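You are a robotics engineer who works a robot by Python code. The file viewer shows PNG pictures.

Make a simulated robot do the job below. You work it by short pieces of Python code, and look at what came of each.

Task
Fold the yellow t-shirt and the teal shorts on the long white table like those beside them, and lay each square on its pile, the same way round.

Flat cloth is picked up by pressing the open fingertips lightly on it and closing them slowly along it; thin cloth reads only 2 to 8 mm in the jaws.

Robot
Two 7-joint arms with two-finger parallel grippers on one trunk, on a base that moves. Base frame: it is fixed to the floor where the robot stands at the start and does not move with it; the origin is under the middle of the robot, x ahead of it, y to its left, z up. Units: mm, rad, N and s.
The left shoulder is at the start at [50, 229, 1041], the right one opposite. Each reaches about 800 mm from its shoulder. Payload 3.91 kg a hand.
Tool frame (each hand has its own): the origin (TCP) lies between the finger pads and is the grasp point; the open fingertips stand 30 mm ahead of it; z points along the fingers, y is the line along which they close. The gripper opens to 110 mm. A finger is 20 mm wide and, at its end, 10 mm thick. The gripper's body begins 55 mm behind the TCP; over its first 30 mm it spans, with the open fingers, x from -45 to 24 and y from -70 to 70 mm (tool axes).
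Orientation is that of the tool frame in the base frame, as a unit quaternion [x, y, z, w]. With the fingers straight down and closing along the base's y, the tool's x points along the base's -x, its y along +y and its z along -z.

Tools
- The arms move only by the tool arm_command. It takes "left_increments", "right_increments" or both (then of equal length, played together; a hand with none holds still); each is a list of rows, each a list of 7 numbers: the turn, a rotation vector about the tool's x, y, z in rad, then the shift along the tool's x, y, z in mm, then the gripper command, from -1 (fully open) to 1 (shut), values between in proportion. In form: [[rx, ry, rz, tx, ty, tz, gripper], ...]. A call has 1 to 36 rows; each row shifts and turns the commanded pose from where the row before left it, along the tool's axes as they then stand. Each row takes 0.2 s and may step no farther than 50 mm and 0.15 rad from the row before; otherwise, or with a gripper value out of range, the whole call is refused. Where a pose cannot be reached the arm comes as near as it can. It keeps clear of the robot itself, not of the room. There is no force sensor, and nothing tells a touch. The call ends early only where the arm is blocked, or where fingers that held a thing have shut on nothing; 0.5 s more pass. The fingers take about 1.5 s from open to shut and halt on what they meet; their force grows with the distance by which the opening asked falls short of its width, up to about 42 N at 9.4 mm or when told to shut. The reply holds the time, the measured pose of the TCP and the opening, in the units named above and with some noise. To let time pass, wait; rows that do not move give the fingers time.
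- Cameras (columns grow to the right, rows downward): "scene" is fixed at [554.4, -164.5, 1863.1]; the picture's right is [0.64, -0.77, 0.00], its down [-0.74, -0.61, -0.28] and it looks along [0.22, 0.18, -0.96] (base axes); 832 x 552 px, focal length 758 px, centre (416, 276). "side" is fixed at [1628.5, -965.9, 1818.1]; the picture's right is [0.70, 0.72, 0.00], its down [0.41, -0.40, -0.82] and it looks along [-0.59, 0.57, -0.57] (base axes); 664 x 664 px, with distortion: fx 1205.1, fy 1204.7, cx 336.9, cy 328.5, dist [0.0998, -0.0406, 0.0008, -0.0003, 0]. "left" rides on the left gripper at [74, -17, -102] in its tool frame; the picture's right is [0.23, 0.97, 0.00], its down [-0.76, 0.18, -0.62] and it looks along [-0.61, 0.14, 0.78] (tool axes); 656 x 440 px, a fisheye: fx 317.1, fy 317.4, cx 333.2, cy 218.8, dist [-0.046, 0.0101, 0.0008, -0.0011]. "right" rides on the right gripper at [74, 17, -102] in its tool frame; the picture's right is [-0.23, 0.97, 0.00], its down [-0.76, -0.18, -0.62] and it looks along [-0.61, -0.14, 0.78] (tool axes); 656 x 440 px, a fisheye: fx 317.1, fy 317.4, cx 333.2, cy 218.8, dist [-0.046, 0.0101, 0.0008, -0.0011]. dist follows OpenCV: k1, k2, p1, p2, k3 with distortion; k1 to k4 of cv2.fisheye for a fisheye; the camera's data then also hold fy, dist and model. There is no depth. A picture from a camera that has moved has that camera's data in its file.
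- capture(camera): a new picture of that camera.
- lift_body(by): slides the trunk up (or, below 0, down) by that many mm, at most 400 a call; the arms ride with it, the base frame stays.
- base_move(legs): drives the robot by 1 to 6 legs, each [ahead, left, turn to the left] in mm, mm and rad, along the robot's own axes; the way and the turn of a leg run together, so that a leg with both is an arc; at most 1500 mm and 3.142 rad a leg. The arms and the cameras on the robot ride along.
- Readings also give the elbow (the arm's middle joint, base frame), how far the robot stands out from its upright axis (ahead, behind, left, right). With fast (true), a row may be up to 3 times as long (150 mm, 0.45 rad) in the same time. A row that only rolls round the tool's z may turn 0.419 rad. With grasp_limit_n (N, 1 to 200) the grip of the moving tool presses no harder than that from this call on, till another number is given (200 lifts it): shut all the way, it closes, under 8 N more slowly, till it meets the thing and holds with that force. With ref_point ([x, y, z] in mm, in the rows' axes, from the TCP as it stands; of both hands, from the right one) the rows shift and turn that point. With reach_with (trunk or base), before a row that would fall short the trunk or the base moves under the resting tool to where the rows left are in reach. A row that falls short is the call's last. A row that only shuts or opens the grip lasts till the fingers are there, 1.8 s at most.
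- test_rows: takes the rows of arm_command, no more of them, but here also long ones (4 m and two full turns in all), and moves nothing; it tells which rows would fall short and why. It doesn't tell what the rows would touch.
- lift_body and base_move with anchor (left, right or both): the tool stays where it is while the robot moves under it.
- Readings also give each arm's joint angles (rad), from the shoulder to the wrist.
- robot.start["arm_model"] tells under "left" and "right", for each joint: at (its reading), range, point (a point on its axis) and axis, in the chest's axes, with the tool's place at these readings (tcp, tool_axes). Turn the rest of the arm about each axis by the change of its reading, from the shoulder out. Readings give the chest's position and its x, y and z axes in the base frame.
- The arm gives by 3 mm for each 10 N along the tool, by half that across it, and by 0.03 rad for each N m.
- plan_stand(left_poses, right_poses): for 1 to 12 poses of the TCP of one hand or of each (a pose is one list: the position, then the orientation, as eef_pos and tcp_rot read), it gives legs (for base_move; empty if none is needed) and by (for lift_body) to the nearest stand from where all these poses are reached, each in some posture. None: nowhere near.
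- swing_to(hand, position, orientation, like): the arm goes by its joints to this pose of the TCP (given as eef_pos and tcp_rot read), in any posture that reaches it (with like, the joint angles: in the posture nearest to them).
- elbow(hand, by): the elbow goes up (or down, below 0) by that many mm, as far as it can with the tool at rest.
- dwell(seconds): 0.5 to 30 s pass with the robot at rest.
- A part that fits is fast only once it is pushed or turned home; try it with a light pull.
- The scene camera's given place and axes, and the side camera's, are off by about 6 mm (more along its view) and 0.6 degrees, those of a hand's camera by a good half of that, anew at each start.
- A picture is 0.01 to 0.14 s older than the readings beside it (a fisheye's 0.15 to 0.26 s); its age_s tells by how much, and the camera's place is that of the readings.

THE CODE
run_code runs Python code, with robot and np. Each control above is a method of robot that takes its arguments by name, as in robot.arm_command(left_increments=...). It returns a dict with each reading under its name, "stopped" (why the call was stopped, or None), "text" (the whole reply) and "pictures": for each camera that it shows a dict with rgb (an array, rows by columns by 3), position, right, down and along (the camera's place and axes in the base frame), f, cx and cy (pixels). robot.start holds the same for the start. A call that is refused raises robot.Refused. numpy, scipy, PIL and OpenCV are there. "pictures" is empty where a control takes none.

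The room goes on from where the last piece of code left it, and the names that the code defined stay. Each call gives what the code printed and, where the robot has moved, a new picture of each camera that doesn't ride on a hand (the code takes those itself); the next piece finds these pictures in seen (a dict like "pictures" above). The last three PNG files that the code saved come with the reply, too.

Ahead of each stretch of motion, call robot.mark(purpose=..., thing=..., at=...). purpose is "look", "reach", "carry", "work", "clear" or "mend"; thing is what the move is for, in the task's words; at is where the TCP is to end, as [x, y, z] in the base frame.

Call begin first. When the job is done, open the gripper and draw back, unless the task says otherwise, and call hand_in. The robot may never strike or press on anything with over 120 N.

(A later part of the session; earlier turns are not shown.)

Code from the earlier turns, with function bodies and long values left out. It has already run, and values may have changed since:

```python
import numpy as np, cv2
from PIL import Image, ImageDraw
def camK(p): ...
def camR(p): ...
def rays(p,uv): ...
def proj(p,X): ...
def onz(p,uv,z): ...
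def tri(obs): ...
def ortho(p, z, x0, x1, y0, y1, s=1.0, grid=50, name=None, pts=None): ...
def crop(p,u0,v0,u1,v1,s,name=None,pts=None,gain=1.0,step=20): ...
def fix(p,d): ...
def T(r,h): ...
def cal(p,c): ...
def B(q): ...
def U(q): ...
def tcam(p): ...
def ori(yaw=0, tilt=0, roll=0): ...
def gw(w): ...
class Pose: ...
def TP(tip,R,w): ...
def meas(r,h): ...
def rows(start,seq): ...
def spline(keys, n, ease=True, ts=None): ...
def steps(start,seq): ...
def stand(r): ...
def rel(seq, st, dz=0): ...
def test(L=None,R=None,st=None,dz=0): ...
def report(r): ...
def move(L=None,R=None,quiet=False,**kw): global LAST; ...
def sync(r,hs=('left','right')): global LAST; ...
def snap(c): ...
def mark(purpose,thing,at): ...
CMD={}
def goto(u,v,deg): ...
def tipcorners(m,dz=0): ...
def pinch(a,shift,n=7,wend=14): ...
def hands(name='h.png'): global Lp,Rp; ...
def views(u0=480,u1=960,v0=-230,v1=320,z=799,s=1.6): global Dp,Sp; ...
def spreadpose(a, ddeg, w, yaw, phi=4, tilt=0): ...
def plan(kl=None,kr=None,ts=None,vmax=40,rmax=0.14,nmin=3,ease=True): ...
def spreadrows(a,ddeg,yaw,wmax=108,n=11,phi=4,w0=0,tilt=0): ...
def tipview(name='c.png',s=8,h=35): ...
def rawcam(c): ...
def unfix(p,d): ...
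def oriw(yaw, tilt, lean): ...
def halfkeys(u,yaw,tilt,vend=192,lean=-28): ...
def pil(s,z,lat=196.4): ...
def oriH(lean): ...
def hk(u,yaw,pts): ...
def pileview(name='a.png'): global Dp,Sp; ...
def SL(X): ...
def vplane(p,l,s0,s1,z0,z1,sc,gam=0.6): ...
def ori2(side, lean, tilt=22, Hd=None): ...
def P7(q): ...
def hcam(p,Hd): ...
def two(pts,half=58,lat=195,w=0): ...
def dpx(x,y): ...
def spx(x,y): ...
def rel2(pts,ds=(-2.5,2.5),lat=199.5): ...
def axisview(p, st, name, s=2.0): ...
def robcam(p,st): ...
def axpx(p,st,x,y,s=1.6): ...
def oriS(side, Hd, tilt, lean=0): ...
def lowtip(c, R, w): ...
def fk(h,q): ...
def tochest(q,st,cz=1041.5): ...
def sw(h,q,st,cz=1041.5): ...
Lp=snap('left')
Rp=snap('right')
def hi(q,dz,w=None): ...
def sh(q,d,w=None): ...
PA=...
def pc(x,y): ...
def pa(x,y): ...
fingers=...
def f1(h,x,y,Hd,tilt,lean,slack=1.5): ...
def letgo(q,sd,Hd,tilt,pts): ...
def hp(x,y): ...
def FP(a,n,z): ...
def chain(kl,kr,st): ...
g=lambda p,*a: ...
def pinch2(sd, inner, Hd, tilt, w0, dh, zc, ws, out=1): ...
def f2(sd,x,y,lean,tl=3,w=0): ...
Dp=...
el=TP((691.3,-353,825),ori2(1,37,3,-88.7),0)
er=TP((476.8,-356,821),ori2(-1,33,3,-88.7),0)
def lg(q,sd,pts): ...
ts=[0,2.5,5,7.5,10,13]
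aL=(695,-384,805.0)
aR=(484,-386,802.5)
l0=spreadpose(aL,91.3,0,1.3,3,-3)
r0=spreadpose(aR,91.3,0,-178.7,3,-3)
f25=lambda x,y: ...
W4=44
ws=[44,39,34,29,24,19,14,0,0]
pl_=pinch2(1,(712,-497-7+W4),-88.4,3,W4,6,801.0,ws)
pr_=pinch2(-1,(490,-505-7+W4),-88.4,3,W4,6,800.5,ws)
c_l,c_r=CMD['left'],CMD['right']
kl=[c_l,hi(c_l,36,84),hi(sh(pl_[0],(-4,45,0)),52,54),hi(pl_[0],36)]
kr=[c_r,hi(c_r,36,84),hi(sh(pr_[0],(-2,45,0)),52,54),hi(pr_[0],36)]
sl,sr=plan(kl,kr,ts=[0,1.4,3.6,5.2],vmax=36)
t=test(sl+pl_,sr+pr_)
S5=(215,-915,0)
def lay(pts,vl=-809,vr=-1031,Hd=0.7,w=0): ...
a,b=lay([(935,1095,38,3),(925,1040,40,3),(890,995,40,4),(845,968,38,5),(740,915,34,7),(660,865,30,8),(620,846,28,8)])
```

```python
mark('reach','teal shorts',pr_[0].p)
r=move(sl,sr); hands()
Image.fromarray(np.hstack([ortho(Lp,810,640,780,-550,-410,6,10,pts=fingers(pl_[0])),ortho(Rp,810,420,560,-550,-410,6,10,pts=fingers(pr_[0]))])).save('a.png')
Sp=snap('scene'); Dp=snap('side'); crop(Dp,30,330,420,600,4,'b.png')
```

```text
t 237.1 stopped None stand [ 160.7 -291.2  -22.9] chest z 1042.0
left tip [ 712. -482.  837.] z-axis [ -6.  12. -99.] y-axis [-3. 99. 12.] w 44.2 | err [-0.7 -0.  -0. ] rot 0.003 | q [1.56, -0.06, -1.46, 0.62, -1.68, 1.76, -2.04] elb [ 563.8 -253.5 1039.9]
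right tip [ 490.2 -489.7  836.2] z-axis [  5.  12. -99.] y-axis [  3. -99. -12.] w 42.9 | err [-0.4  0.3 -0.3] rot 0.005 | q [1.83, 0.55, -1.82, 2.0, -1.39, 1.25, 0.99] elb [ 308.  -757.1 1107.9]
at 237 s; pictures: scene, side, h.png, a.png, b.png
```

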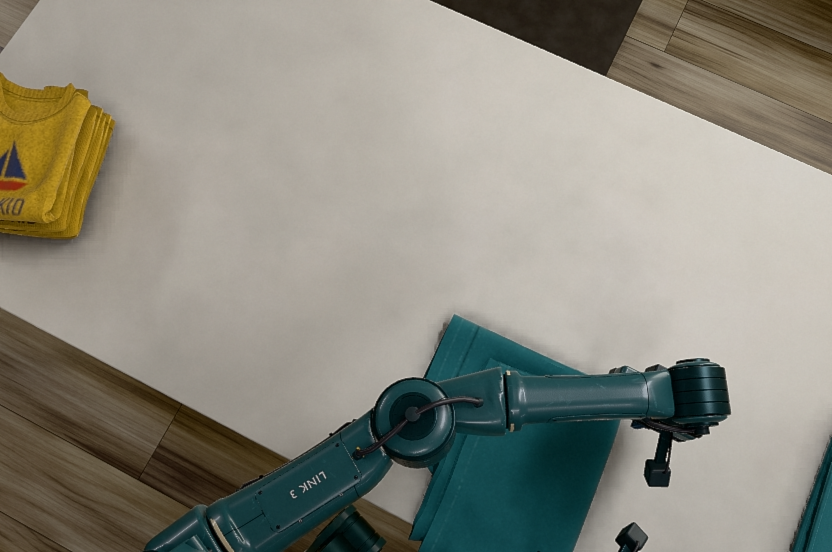

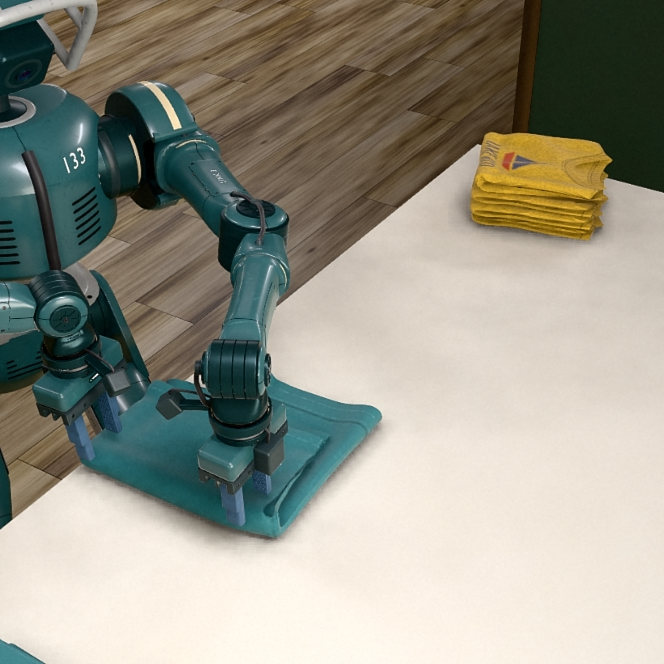

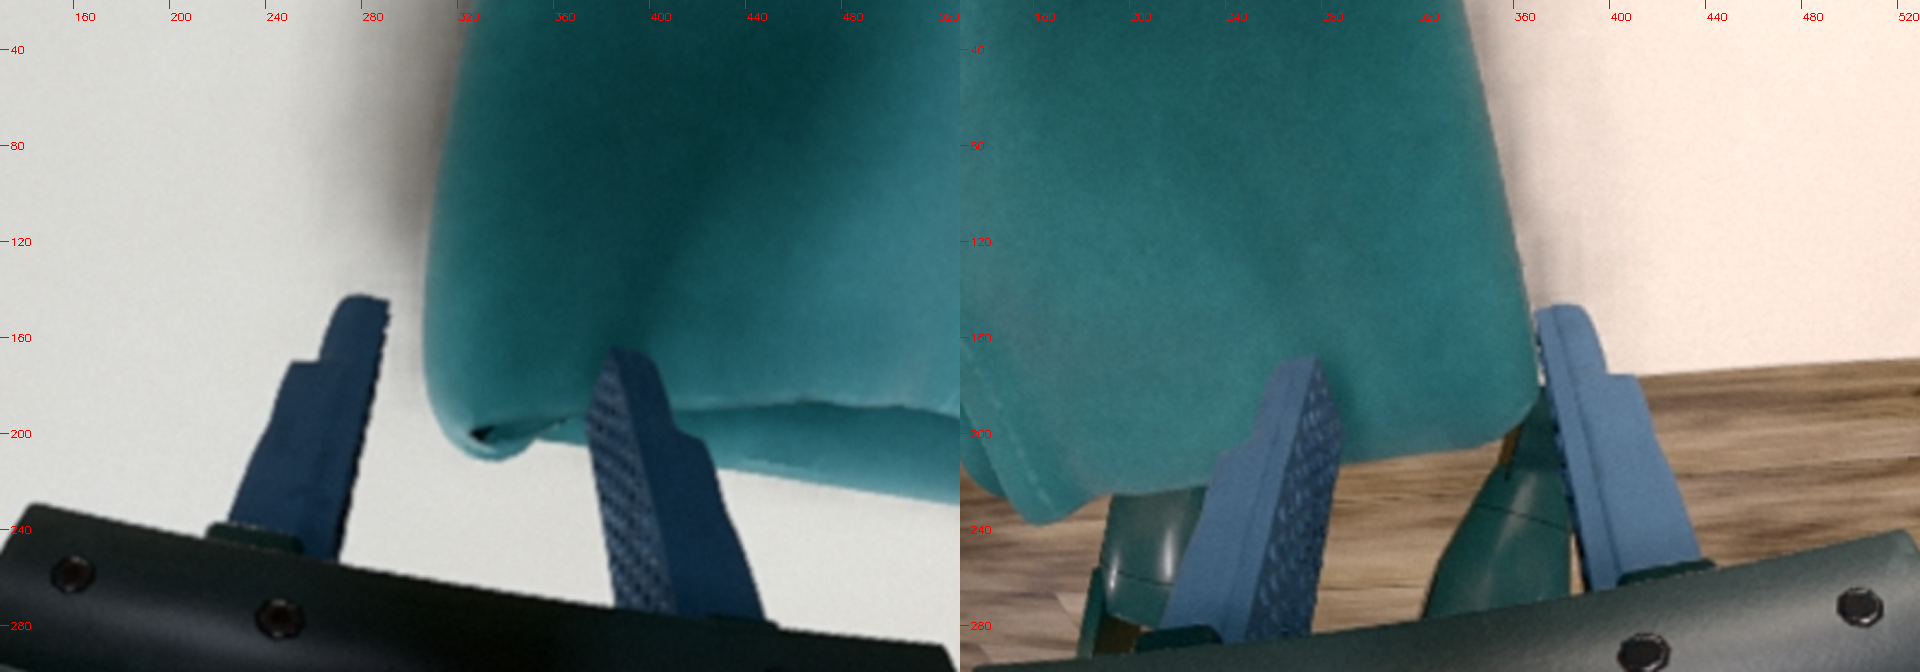

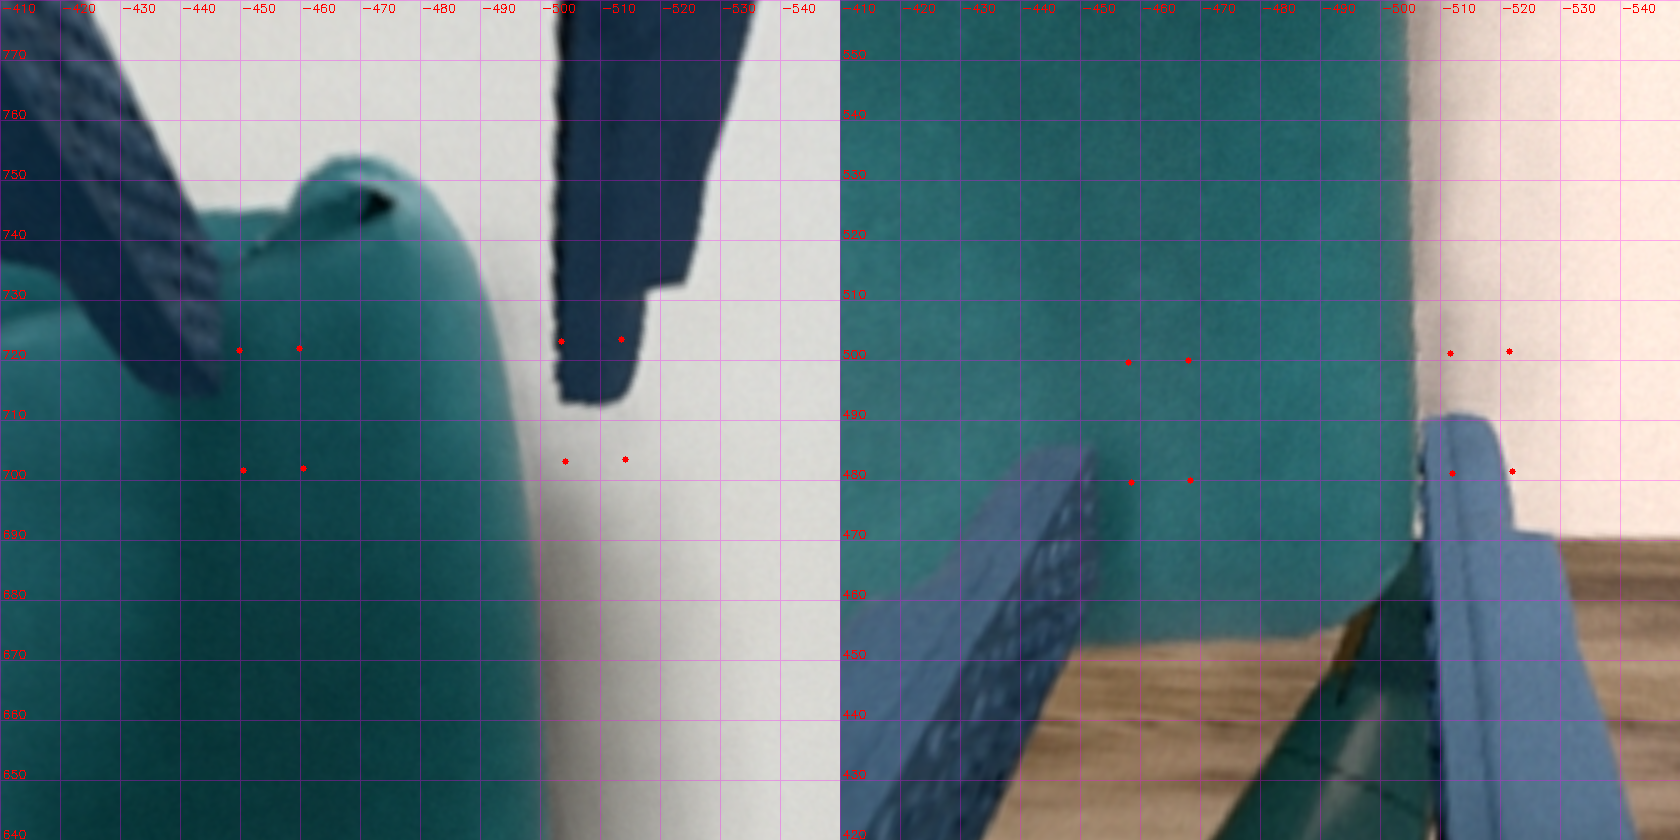

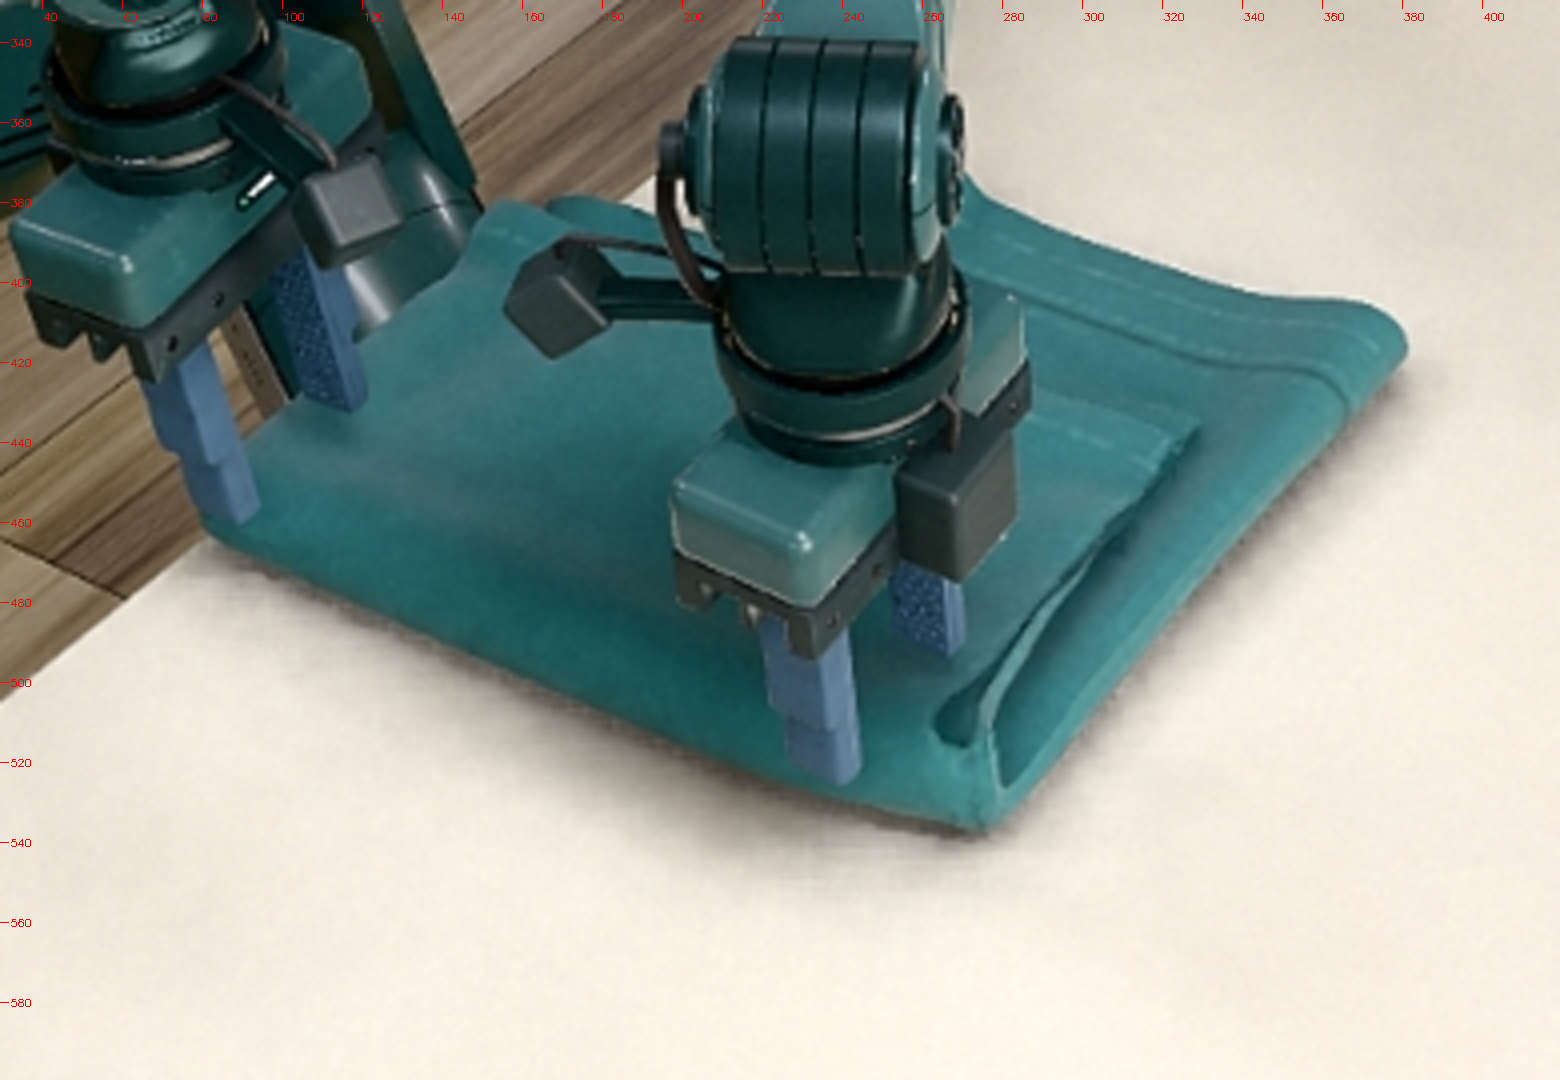

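```python
sl=[hi(pl_[0],d) for d in (26,16,8,3,0)]; sr=[hi(pr_[0],d) for d in (26,16,8,3,0)]
r=move(sl,sr); hands('h0.png')
e=[meas(r,h).tip[2]-CMD[h].tip[2] for h in ('left','right')]; print(e)
if max(e)<6.5 and min(e)>1:
    r=move(pl_[1:],pr_[1:]); hands()
    Dp=snap('side'); crop(Dp,30,330,420,600,4,'b.png')
```

```text
t 238.4 stopped None stand [ 160.7 -291.2  -22.9] chest z 1042.3
left tip [ 712.  -482.   803.6] z-axis [ -6.  12. -99.] y-axis [-3. 99. 12.] w 44.2 | err [-0.7 -0.   2.6] rot 0.003 | q [1.5, -0.07, -1.48, 0.61, -1.7, 1.7, -2.05] elb [ 562.3 -255.3 1024.1]
right tip [ 489.9 -489.7  802.8] z-axis [  5.  12. -99.] y-axis [  3. -99. -12.] w 42.9 | err [-0.7  0.3  2.3] rot 0.007 | q [1.77, 0.54, -1.86, 2.0, -1.47, 1.2, 1.0] elb [ 313.  -757.3 1091.1]
[np.float64(2.5510603461560777), np.float64(2.267236675640447)]
t 240.4 stopped None stand [ 160.7 -291.2  -22.9] chest z 1042.1
left tip [ 710.2 -465.6  804.9] z-axis [ -5.  13. -99.] y-axis [-3. 99. 14.] w 6.8 | err [-1.9 -1.6  3.9] rot 0.006 | q [1.5, 0.0, -1.48, 0.73, -1.69, 1.72, -2.0] elb [ 572.3 -234.8 1022.1]
right tip [ 491.  -472.9  804.3] z-axis [  6.  14. -99.] y-axis [  3. -99. -14.] w 7.5 | err [ 0.9 -0.9  3.8] rot 0.011 | q [1.76, 0.5, -1.85, 2.0, -1.48, 1.18, 1.04] elb [ 321.1 -750.  1090.1]
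at 240 s; pictures: scene, side, h0.png, h.png, b.png
```

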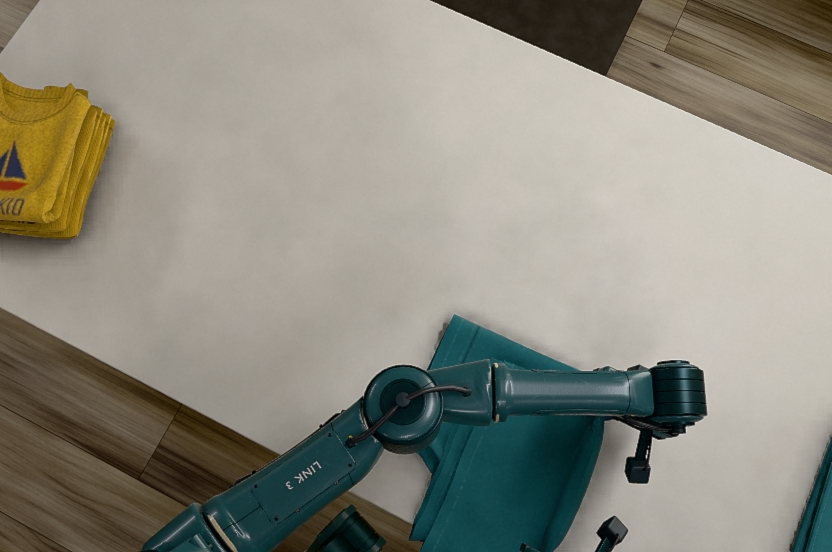

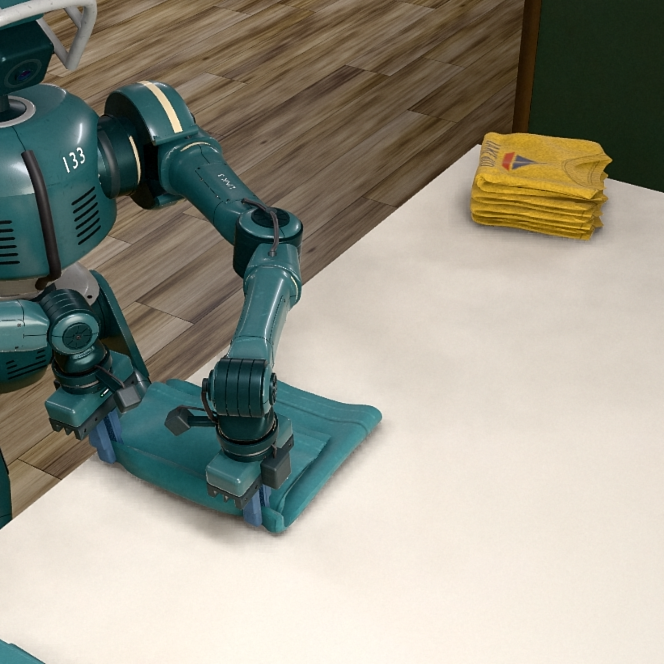

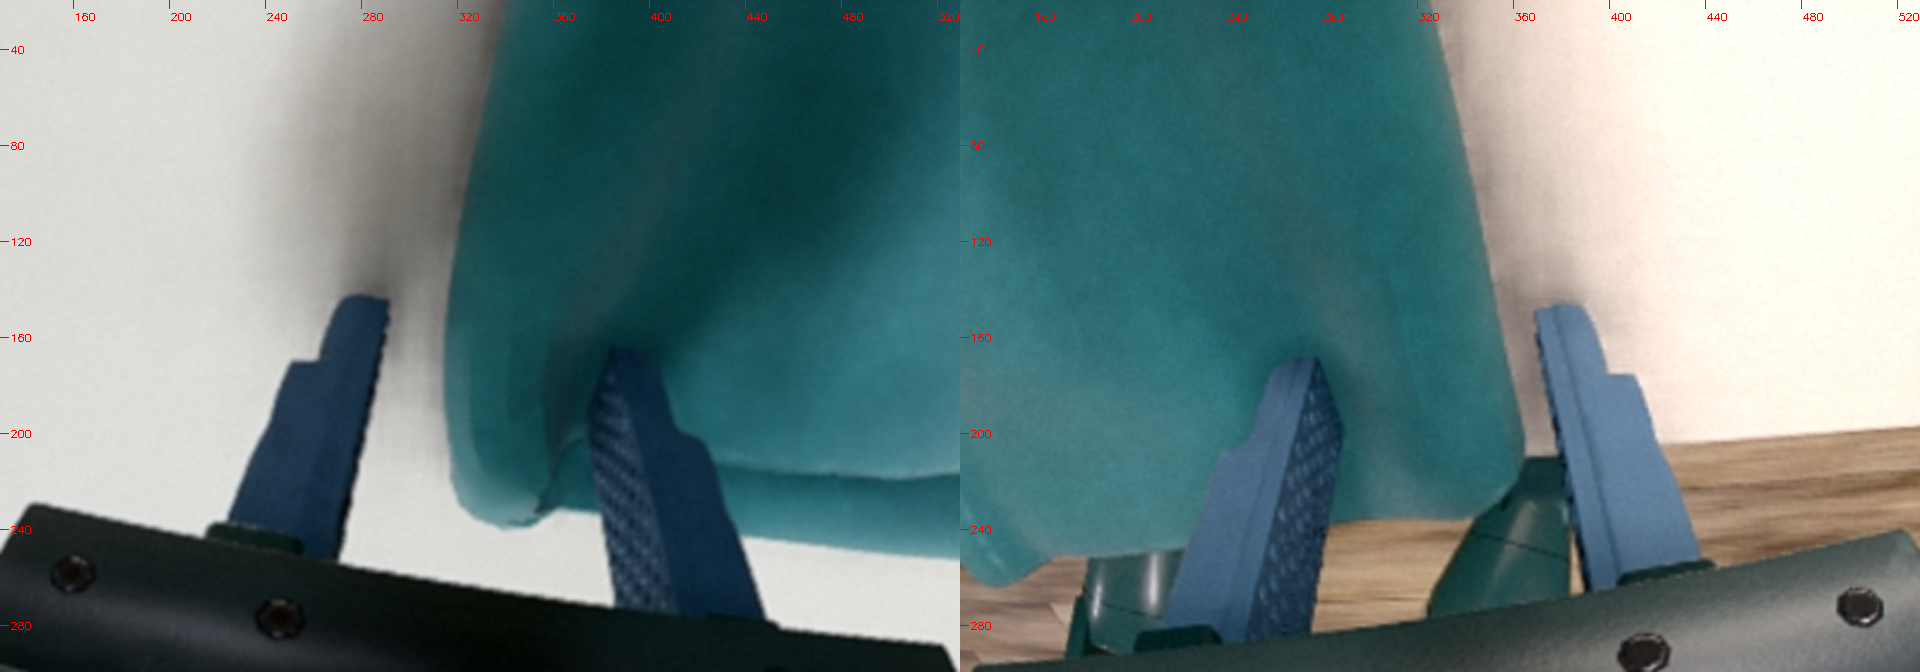

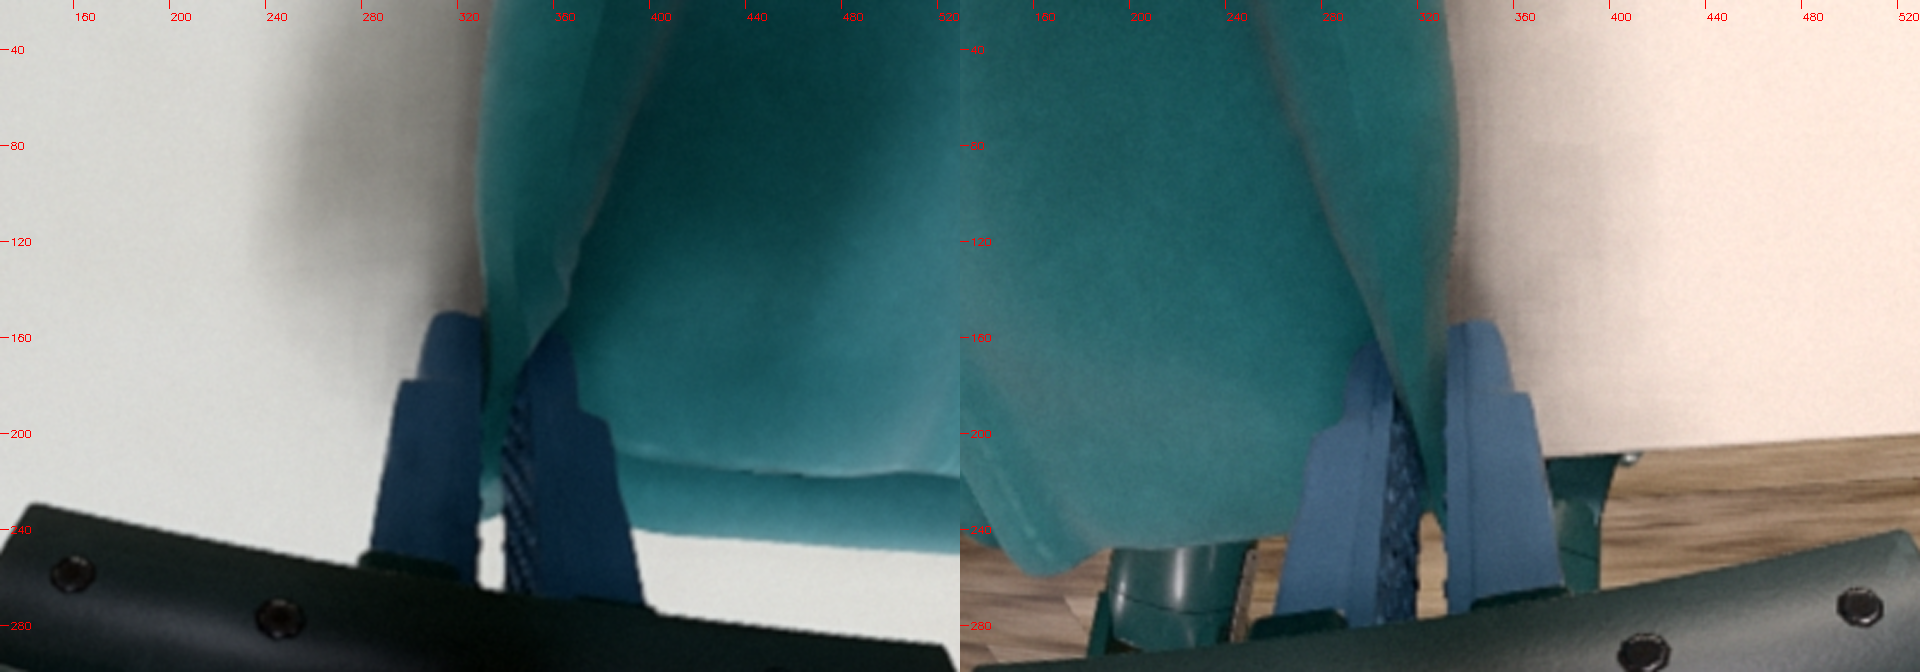

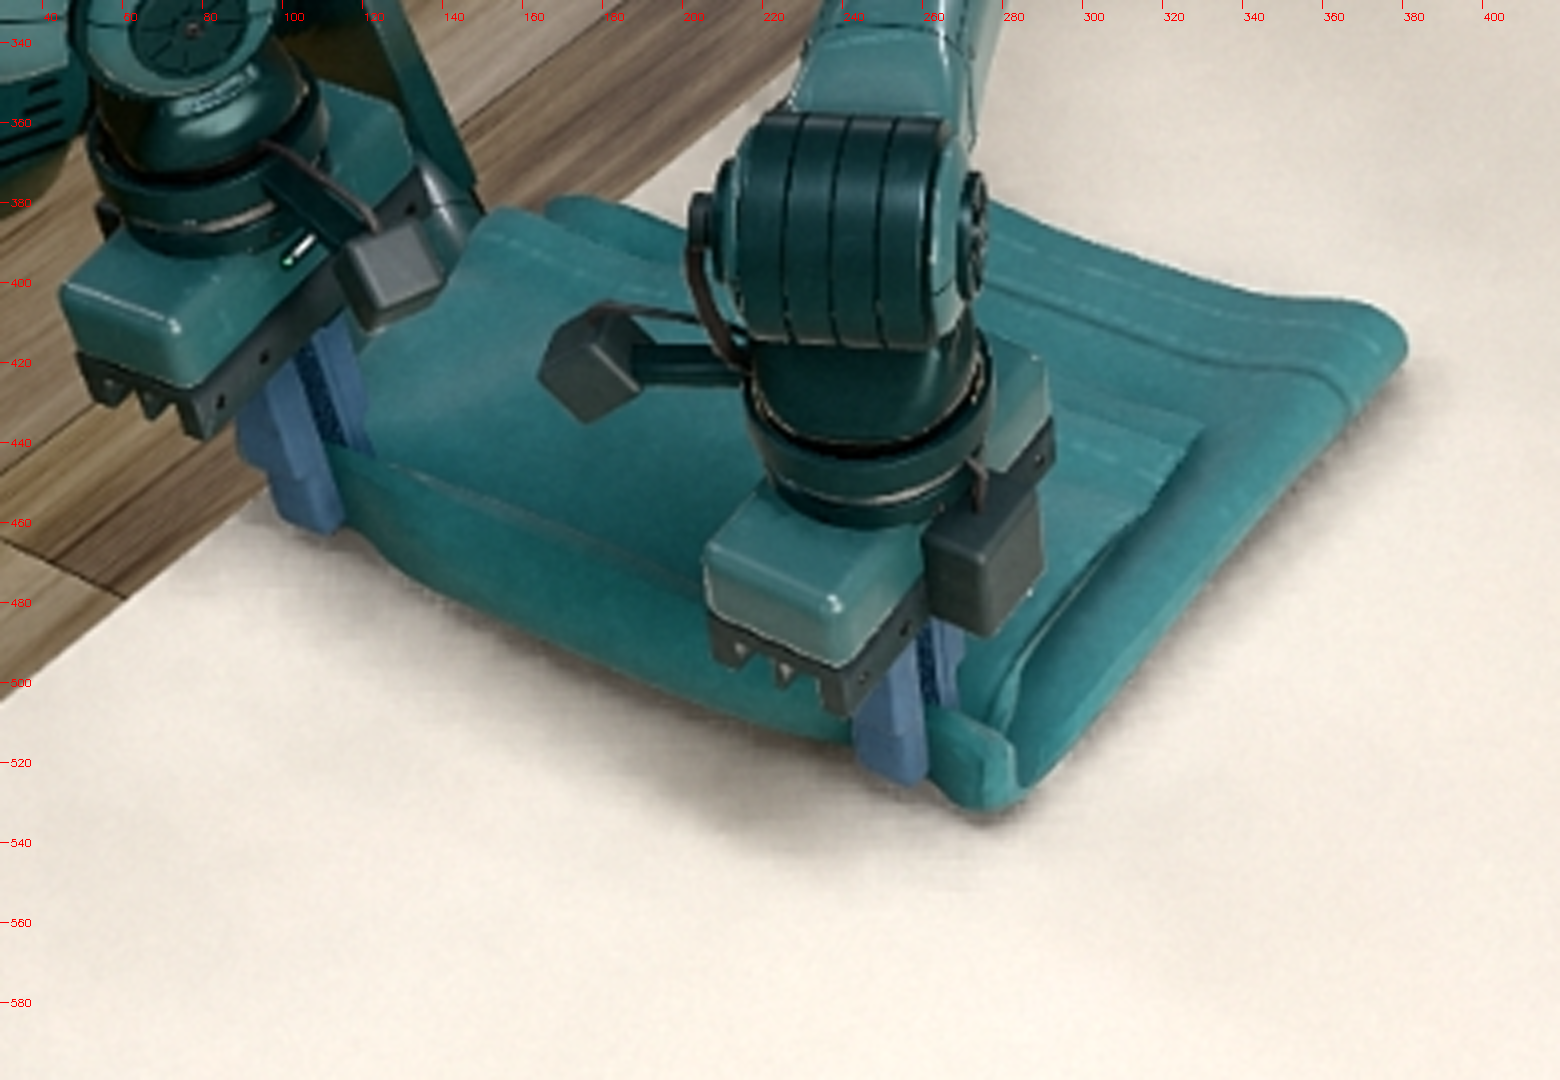

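```python
HF=111.0
def duo(pts,w=0):
    out=[[],[]]
    for u,v,z,Hd,ln,tl in pts:
        l=np.array([-np.sin(np.radians(Hd)),np.cos(np.radians(Hd)),0])
        for i,sd in enumerate((1,-1)): out[i].append(TP(np.array([u,v,z])+sd*HF*l,ori2(sd,ln,tl,Hd),w))
    return out
a,b=duo([(602,-460,850,-88,-10,3),(607,-432,945,-88,-6,3),(618,-408,1045,-87,4,3),(660,-425,1098,-72,16,3),(750,-495,1102,-46,28,3),(822,-576,1100,-22.2,38,3)])
sl,sr=plan([CMD['left']]+a,[CMD['right']]+b,ts=[0,1.1,2.5,4,5.4,7.4,9.4],vmax=38,rmax=0.12)
t=test(sl,sr); print(len(sl),t)
if t.startswith('every') and len(sl)<=36:
    mark('carry','teal shorts',[620,-920,870])
    r=move(sl,sr); hands()
    Sp=snap('scene'); Dp=snap('side')
    Image.fromarray(np.hstack([crop(Dp,0,200,480,664,2.0),crop(Sp,400,88,832,552,2.0)])).save('a.png')
```

```text
25 every row is in reach
t 246.2 stopped None stand [ 160.7 -291.2  -22.9] chest z 1042.4
left tip [ 863.1 -473.6 1100. ] z-axis [ 55. -28. -79.] y-axis [-73.  30. -62.] w 6.0 | err [-0.9 -0.4 -0. ] rot 0.001 | q [1.98, 0.11, -1.56, 0.62, -1.66, 1.33, -1.05] elb [ 561.9 -196.4 1165. ]
right tip [ 780.4 -678.2 1099.2] z-axis [ 59. -18. -79.] y-axis [ 73. -30.  61.] w 7.3 | err [ 0.3  0.6 -0.8] rot 0.005 | q [2.02, 0.14, -1.7, 0.62, -1.51, 1.28, -1.1] elb [ 367.2 -650.1 1173. ]
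at 247 s; pictures: scene, side, h.png, a.png
```

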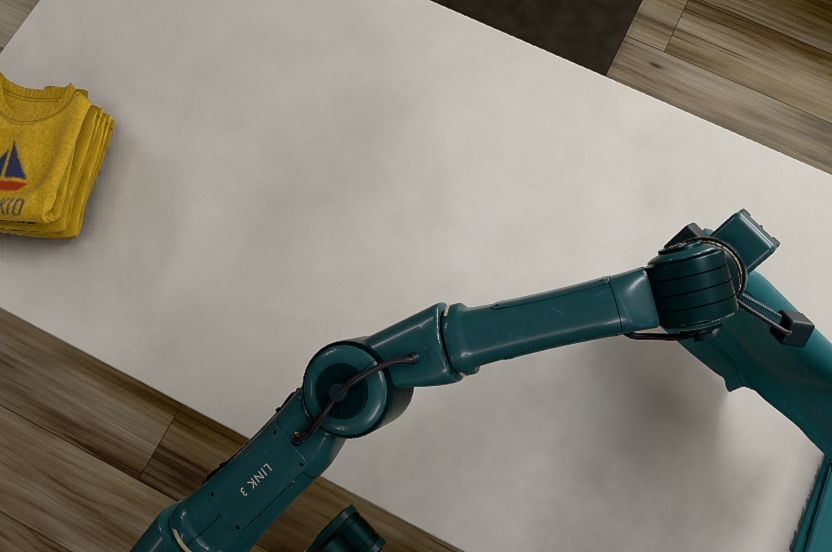

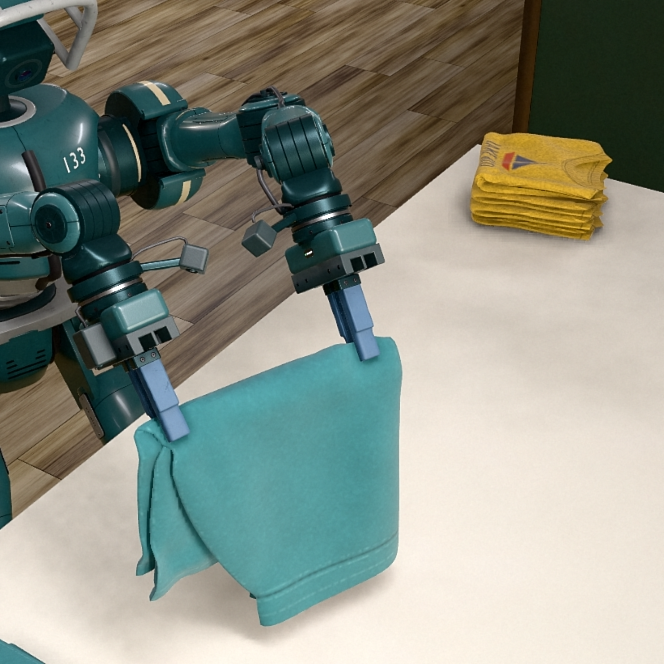

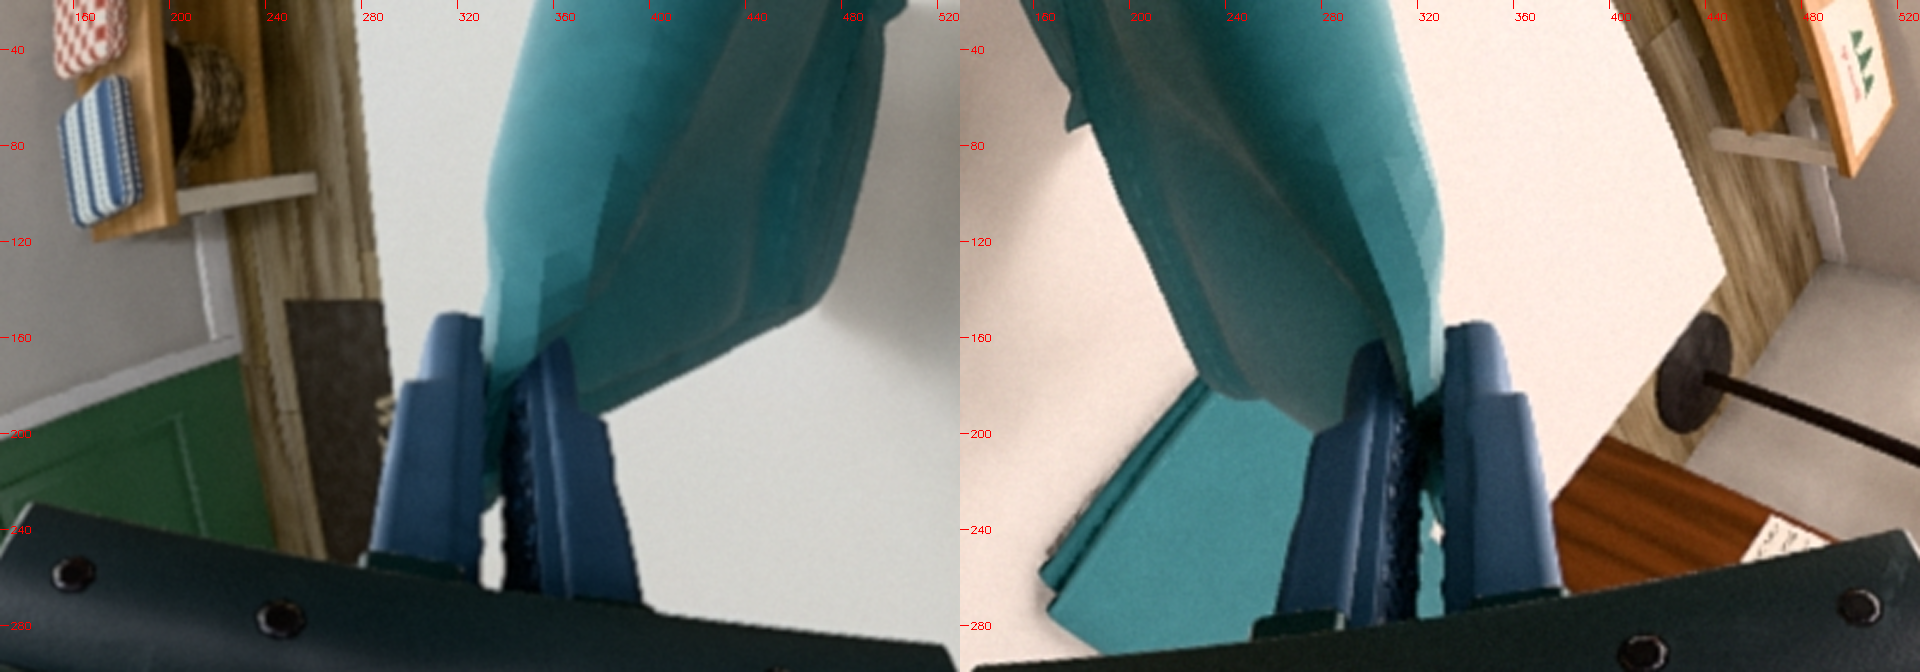

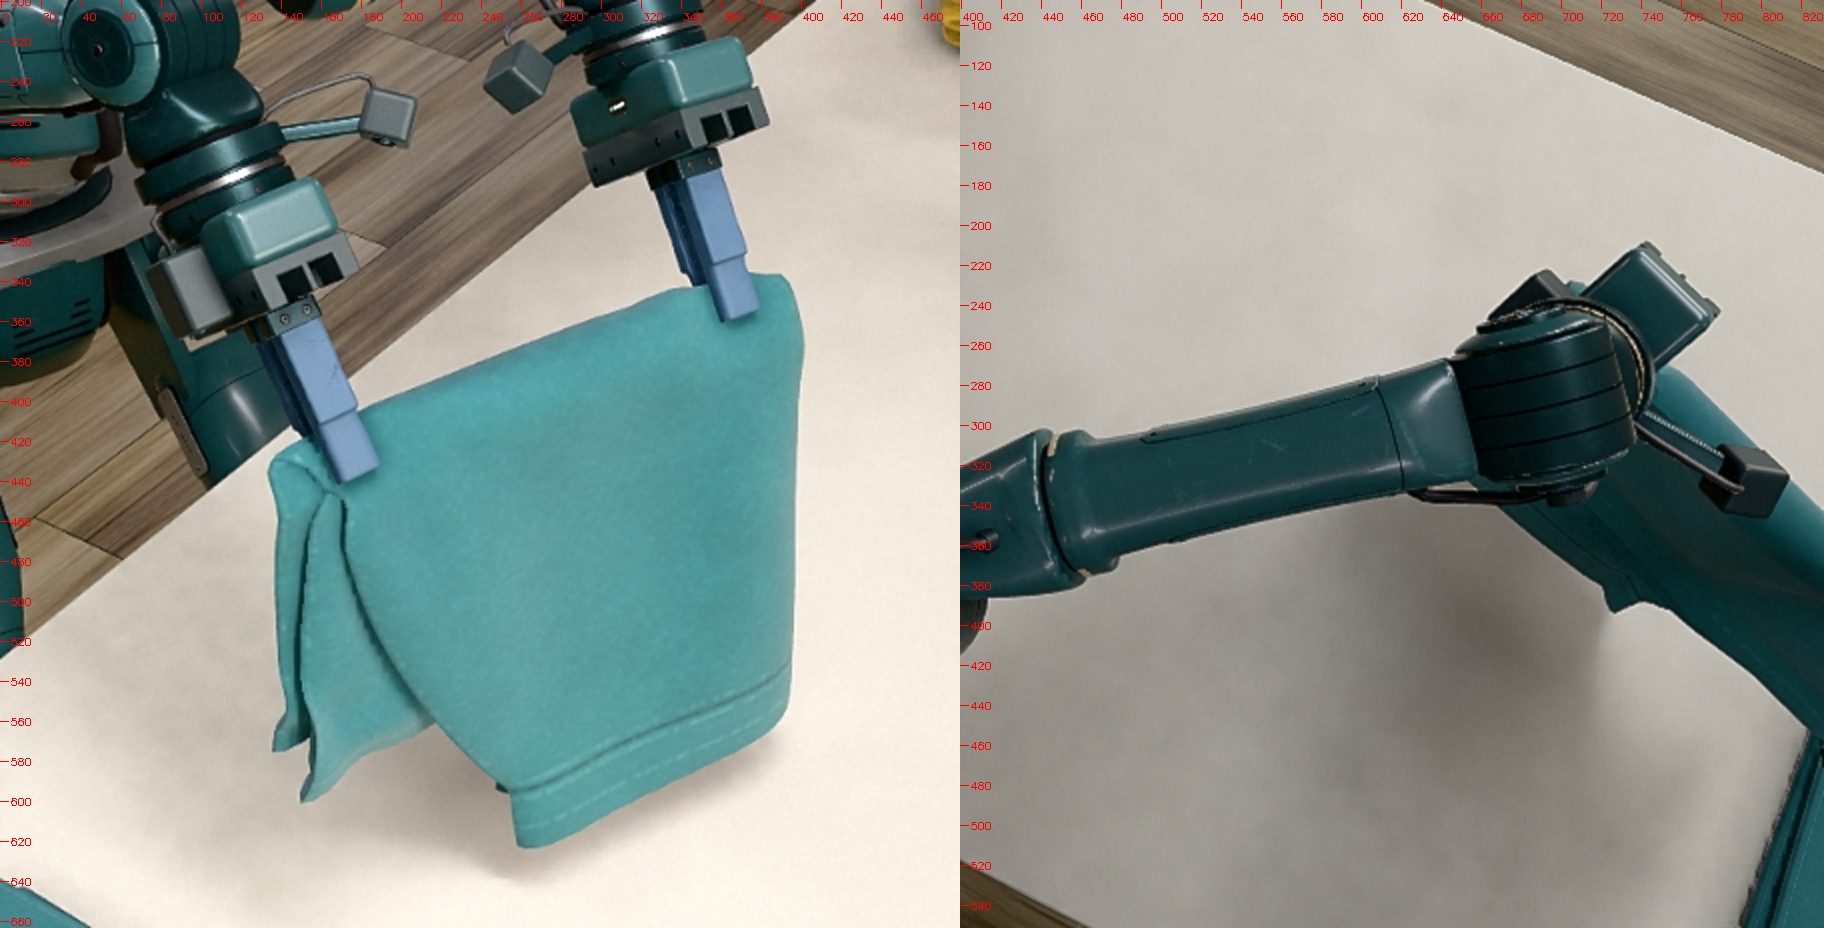

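```python
hdv=np.array([np.cos(np.radians(-22.2)),np.sin(np.radians(-22.2)),0]); lv=np.array([-hdv[1],hdv[0],0]); C0=np.array([822,-576,1100.])
def onpl(p,uv,off):
    d=rays(p,uv)[0]; t=((C0+hdv*off-p['position'])@hdv)/(d@hdv); X=p['position']+d*t-C0; return np.round([X@hdv,X@lv,X[2]])
for n,uv in [('waist R',(260,622)),('waist L',(392,560)),('hem in',(151,600)),('hem out',(136,575)),('fold L',(393,339)),('fold R',(135,430))]:
    print(n,[onpl(Dp,uv,o) for o in (-20,0,20)])
X,e=tri([(Dp,(249,593)),(Sp,(400+(1613-960)/2,88+612/2))]); X=X-C0; print([X@hdv,X@lv,X[2]],e)
Image.fromarray(np.hstack([Lp['rgb'],Rp['rgb']])).save('h.png')
```

```text
waist R [array([ -20.,  -15., -317.]), array([  -0.,  -26., -291.]), array([  20.,  -38., -265.])]
waist L [array([ -20.,  171., -330.]), array([  -0.,  154., -304.]), array([  20.,  138., -278.])]
hem in [array([ -20., -140., -203.]), array([   0., -148., -180.]), array([  20., -157., -157.])]
hem out [array([ -20., -152., -160.]), array([   0., -161., -138.]), array([  20., -169., -117.])]
fold L [array([-20., 161.,  -4.]), array([ -0., 145.,  14.]), array([ 20., 128.,  32.])]
fold R [array([ -20., -136.,   15.]), array([  -0., -145.,   33.]), array([  20., -153.,   50.])]
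[np.float64(-10.282604386502946), np.float64(-32.84091045822501), np.float64(-251.58017412344532)] [np.float64(0.6), np.float64(0.6)]
at 247 s; pictures: h.png
```

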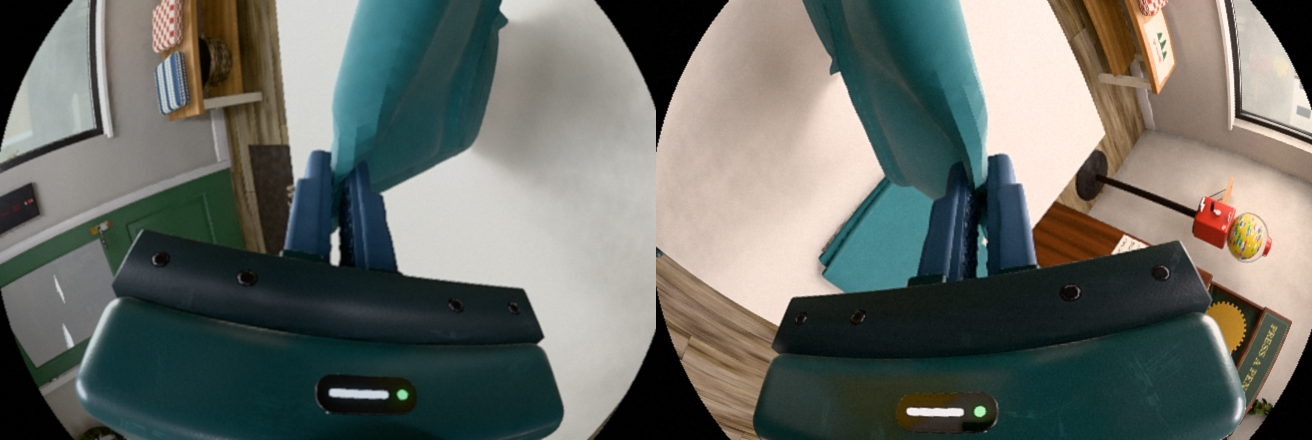

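```python
S5=(228,-916,0)
a,b=lay([(948,1100,38,3),(942,1058,40,3),(915,1022,41,3),(882,990,41,4),(845,968,39,5),(745,915,35,7),(670,870,31,8),(615,846,28,8)])
print(chain(a,b,S5),[sw('left',q,S5) for q in a])
r=robot.base_move(legs=[goto(*S5)]); sync(r); report(r)
Lp=snap('left'); Rp=snap('right'); Image.fromarray(np.hstack([Lp['rgb'],Rp['rgb']])).save('h.png')
```

```text
every row is in reach [592, 564, 525, 485, 451, 357, 294, 251]
t 258.3 stopped stopped in leg 1: the robot was blocked (the scanner: something stands in the base's way); the commanded pose is now the measured one stand [ 214.4 -899.7   -2. ] chest z 1042.3
left tip [ 935.4 -820.5 1100.2] z-axis [ 61.  -7. -79.] y-axis [-79.   2. -62.] w 6.0 | err [0. 0. 0.] rot 0.0 | q [1.98, 0.11, -1.56, 0.62, -1.66, 1.33, -1.05] elb [ 555.1 -668.6 1165. ]
right tip [  930.3 -1041.9  1099.4] z-axis [ 61.   4. -79.] y-axis [79. -2. 61.] w 7.0 | err [0. 0. 0.] rot 0.0 | q [2.02, 0.14, -1.7, 0.62, -1.51, 1.28, -1.1] elb [  534.  -1162.2  1173. ]
at 258 s; pictures: scene, side, h.png
```

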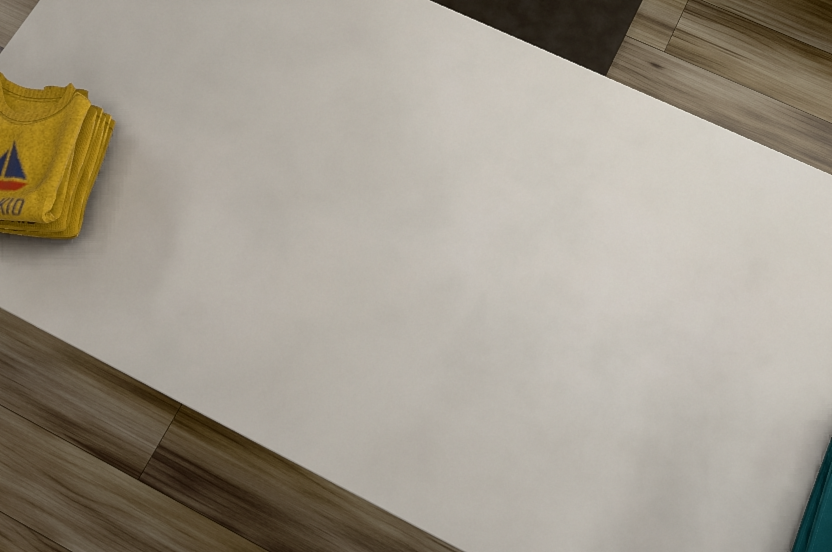

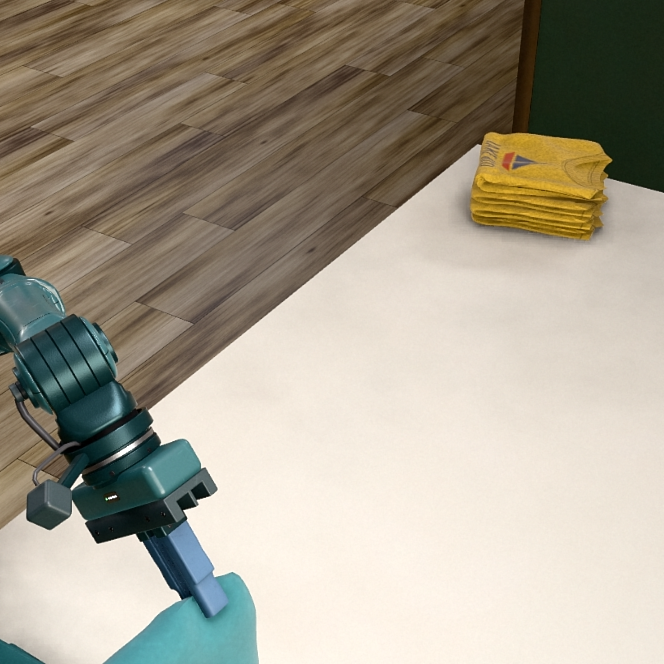

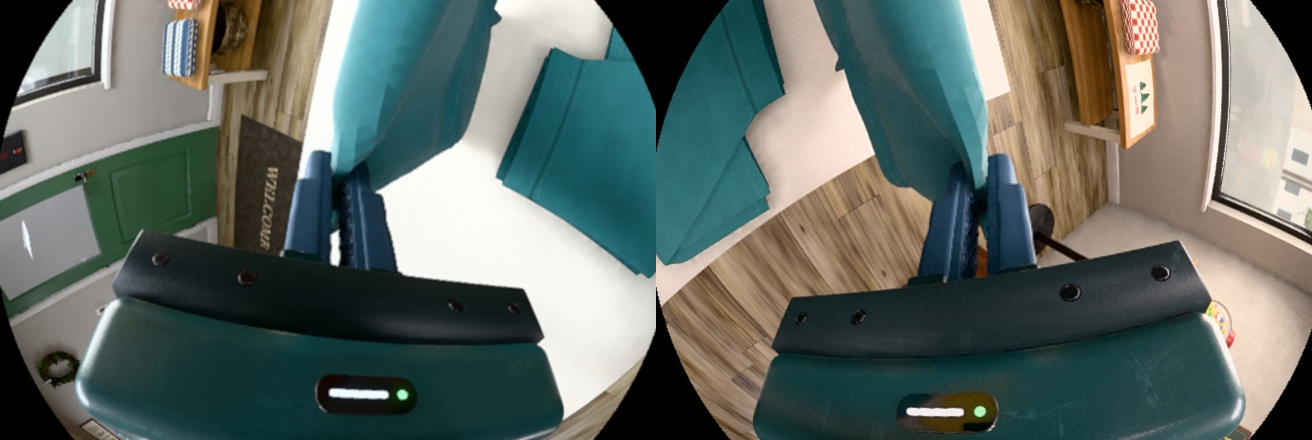

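```python
Lp=snap('left'); Rp=snap('right'); PE,PF=Lp,Rp
Image.fromarray(np.hstack([ortho(Lp,821,560,940,-1120,-720,2.3,25),ortho(Rp,818,560,940,-1120,-720,2.3,25)])).save('a.png')
Image.fromarray(np.hstack([crop(Lp,470,0,656,300,4,gain=1.3),crop(Rp,0,0,186,300,4,gain=1.3)])).save('b.png')
```

```text
at 258 s; pictures: a.png, b.png
```

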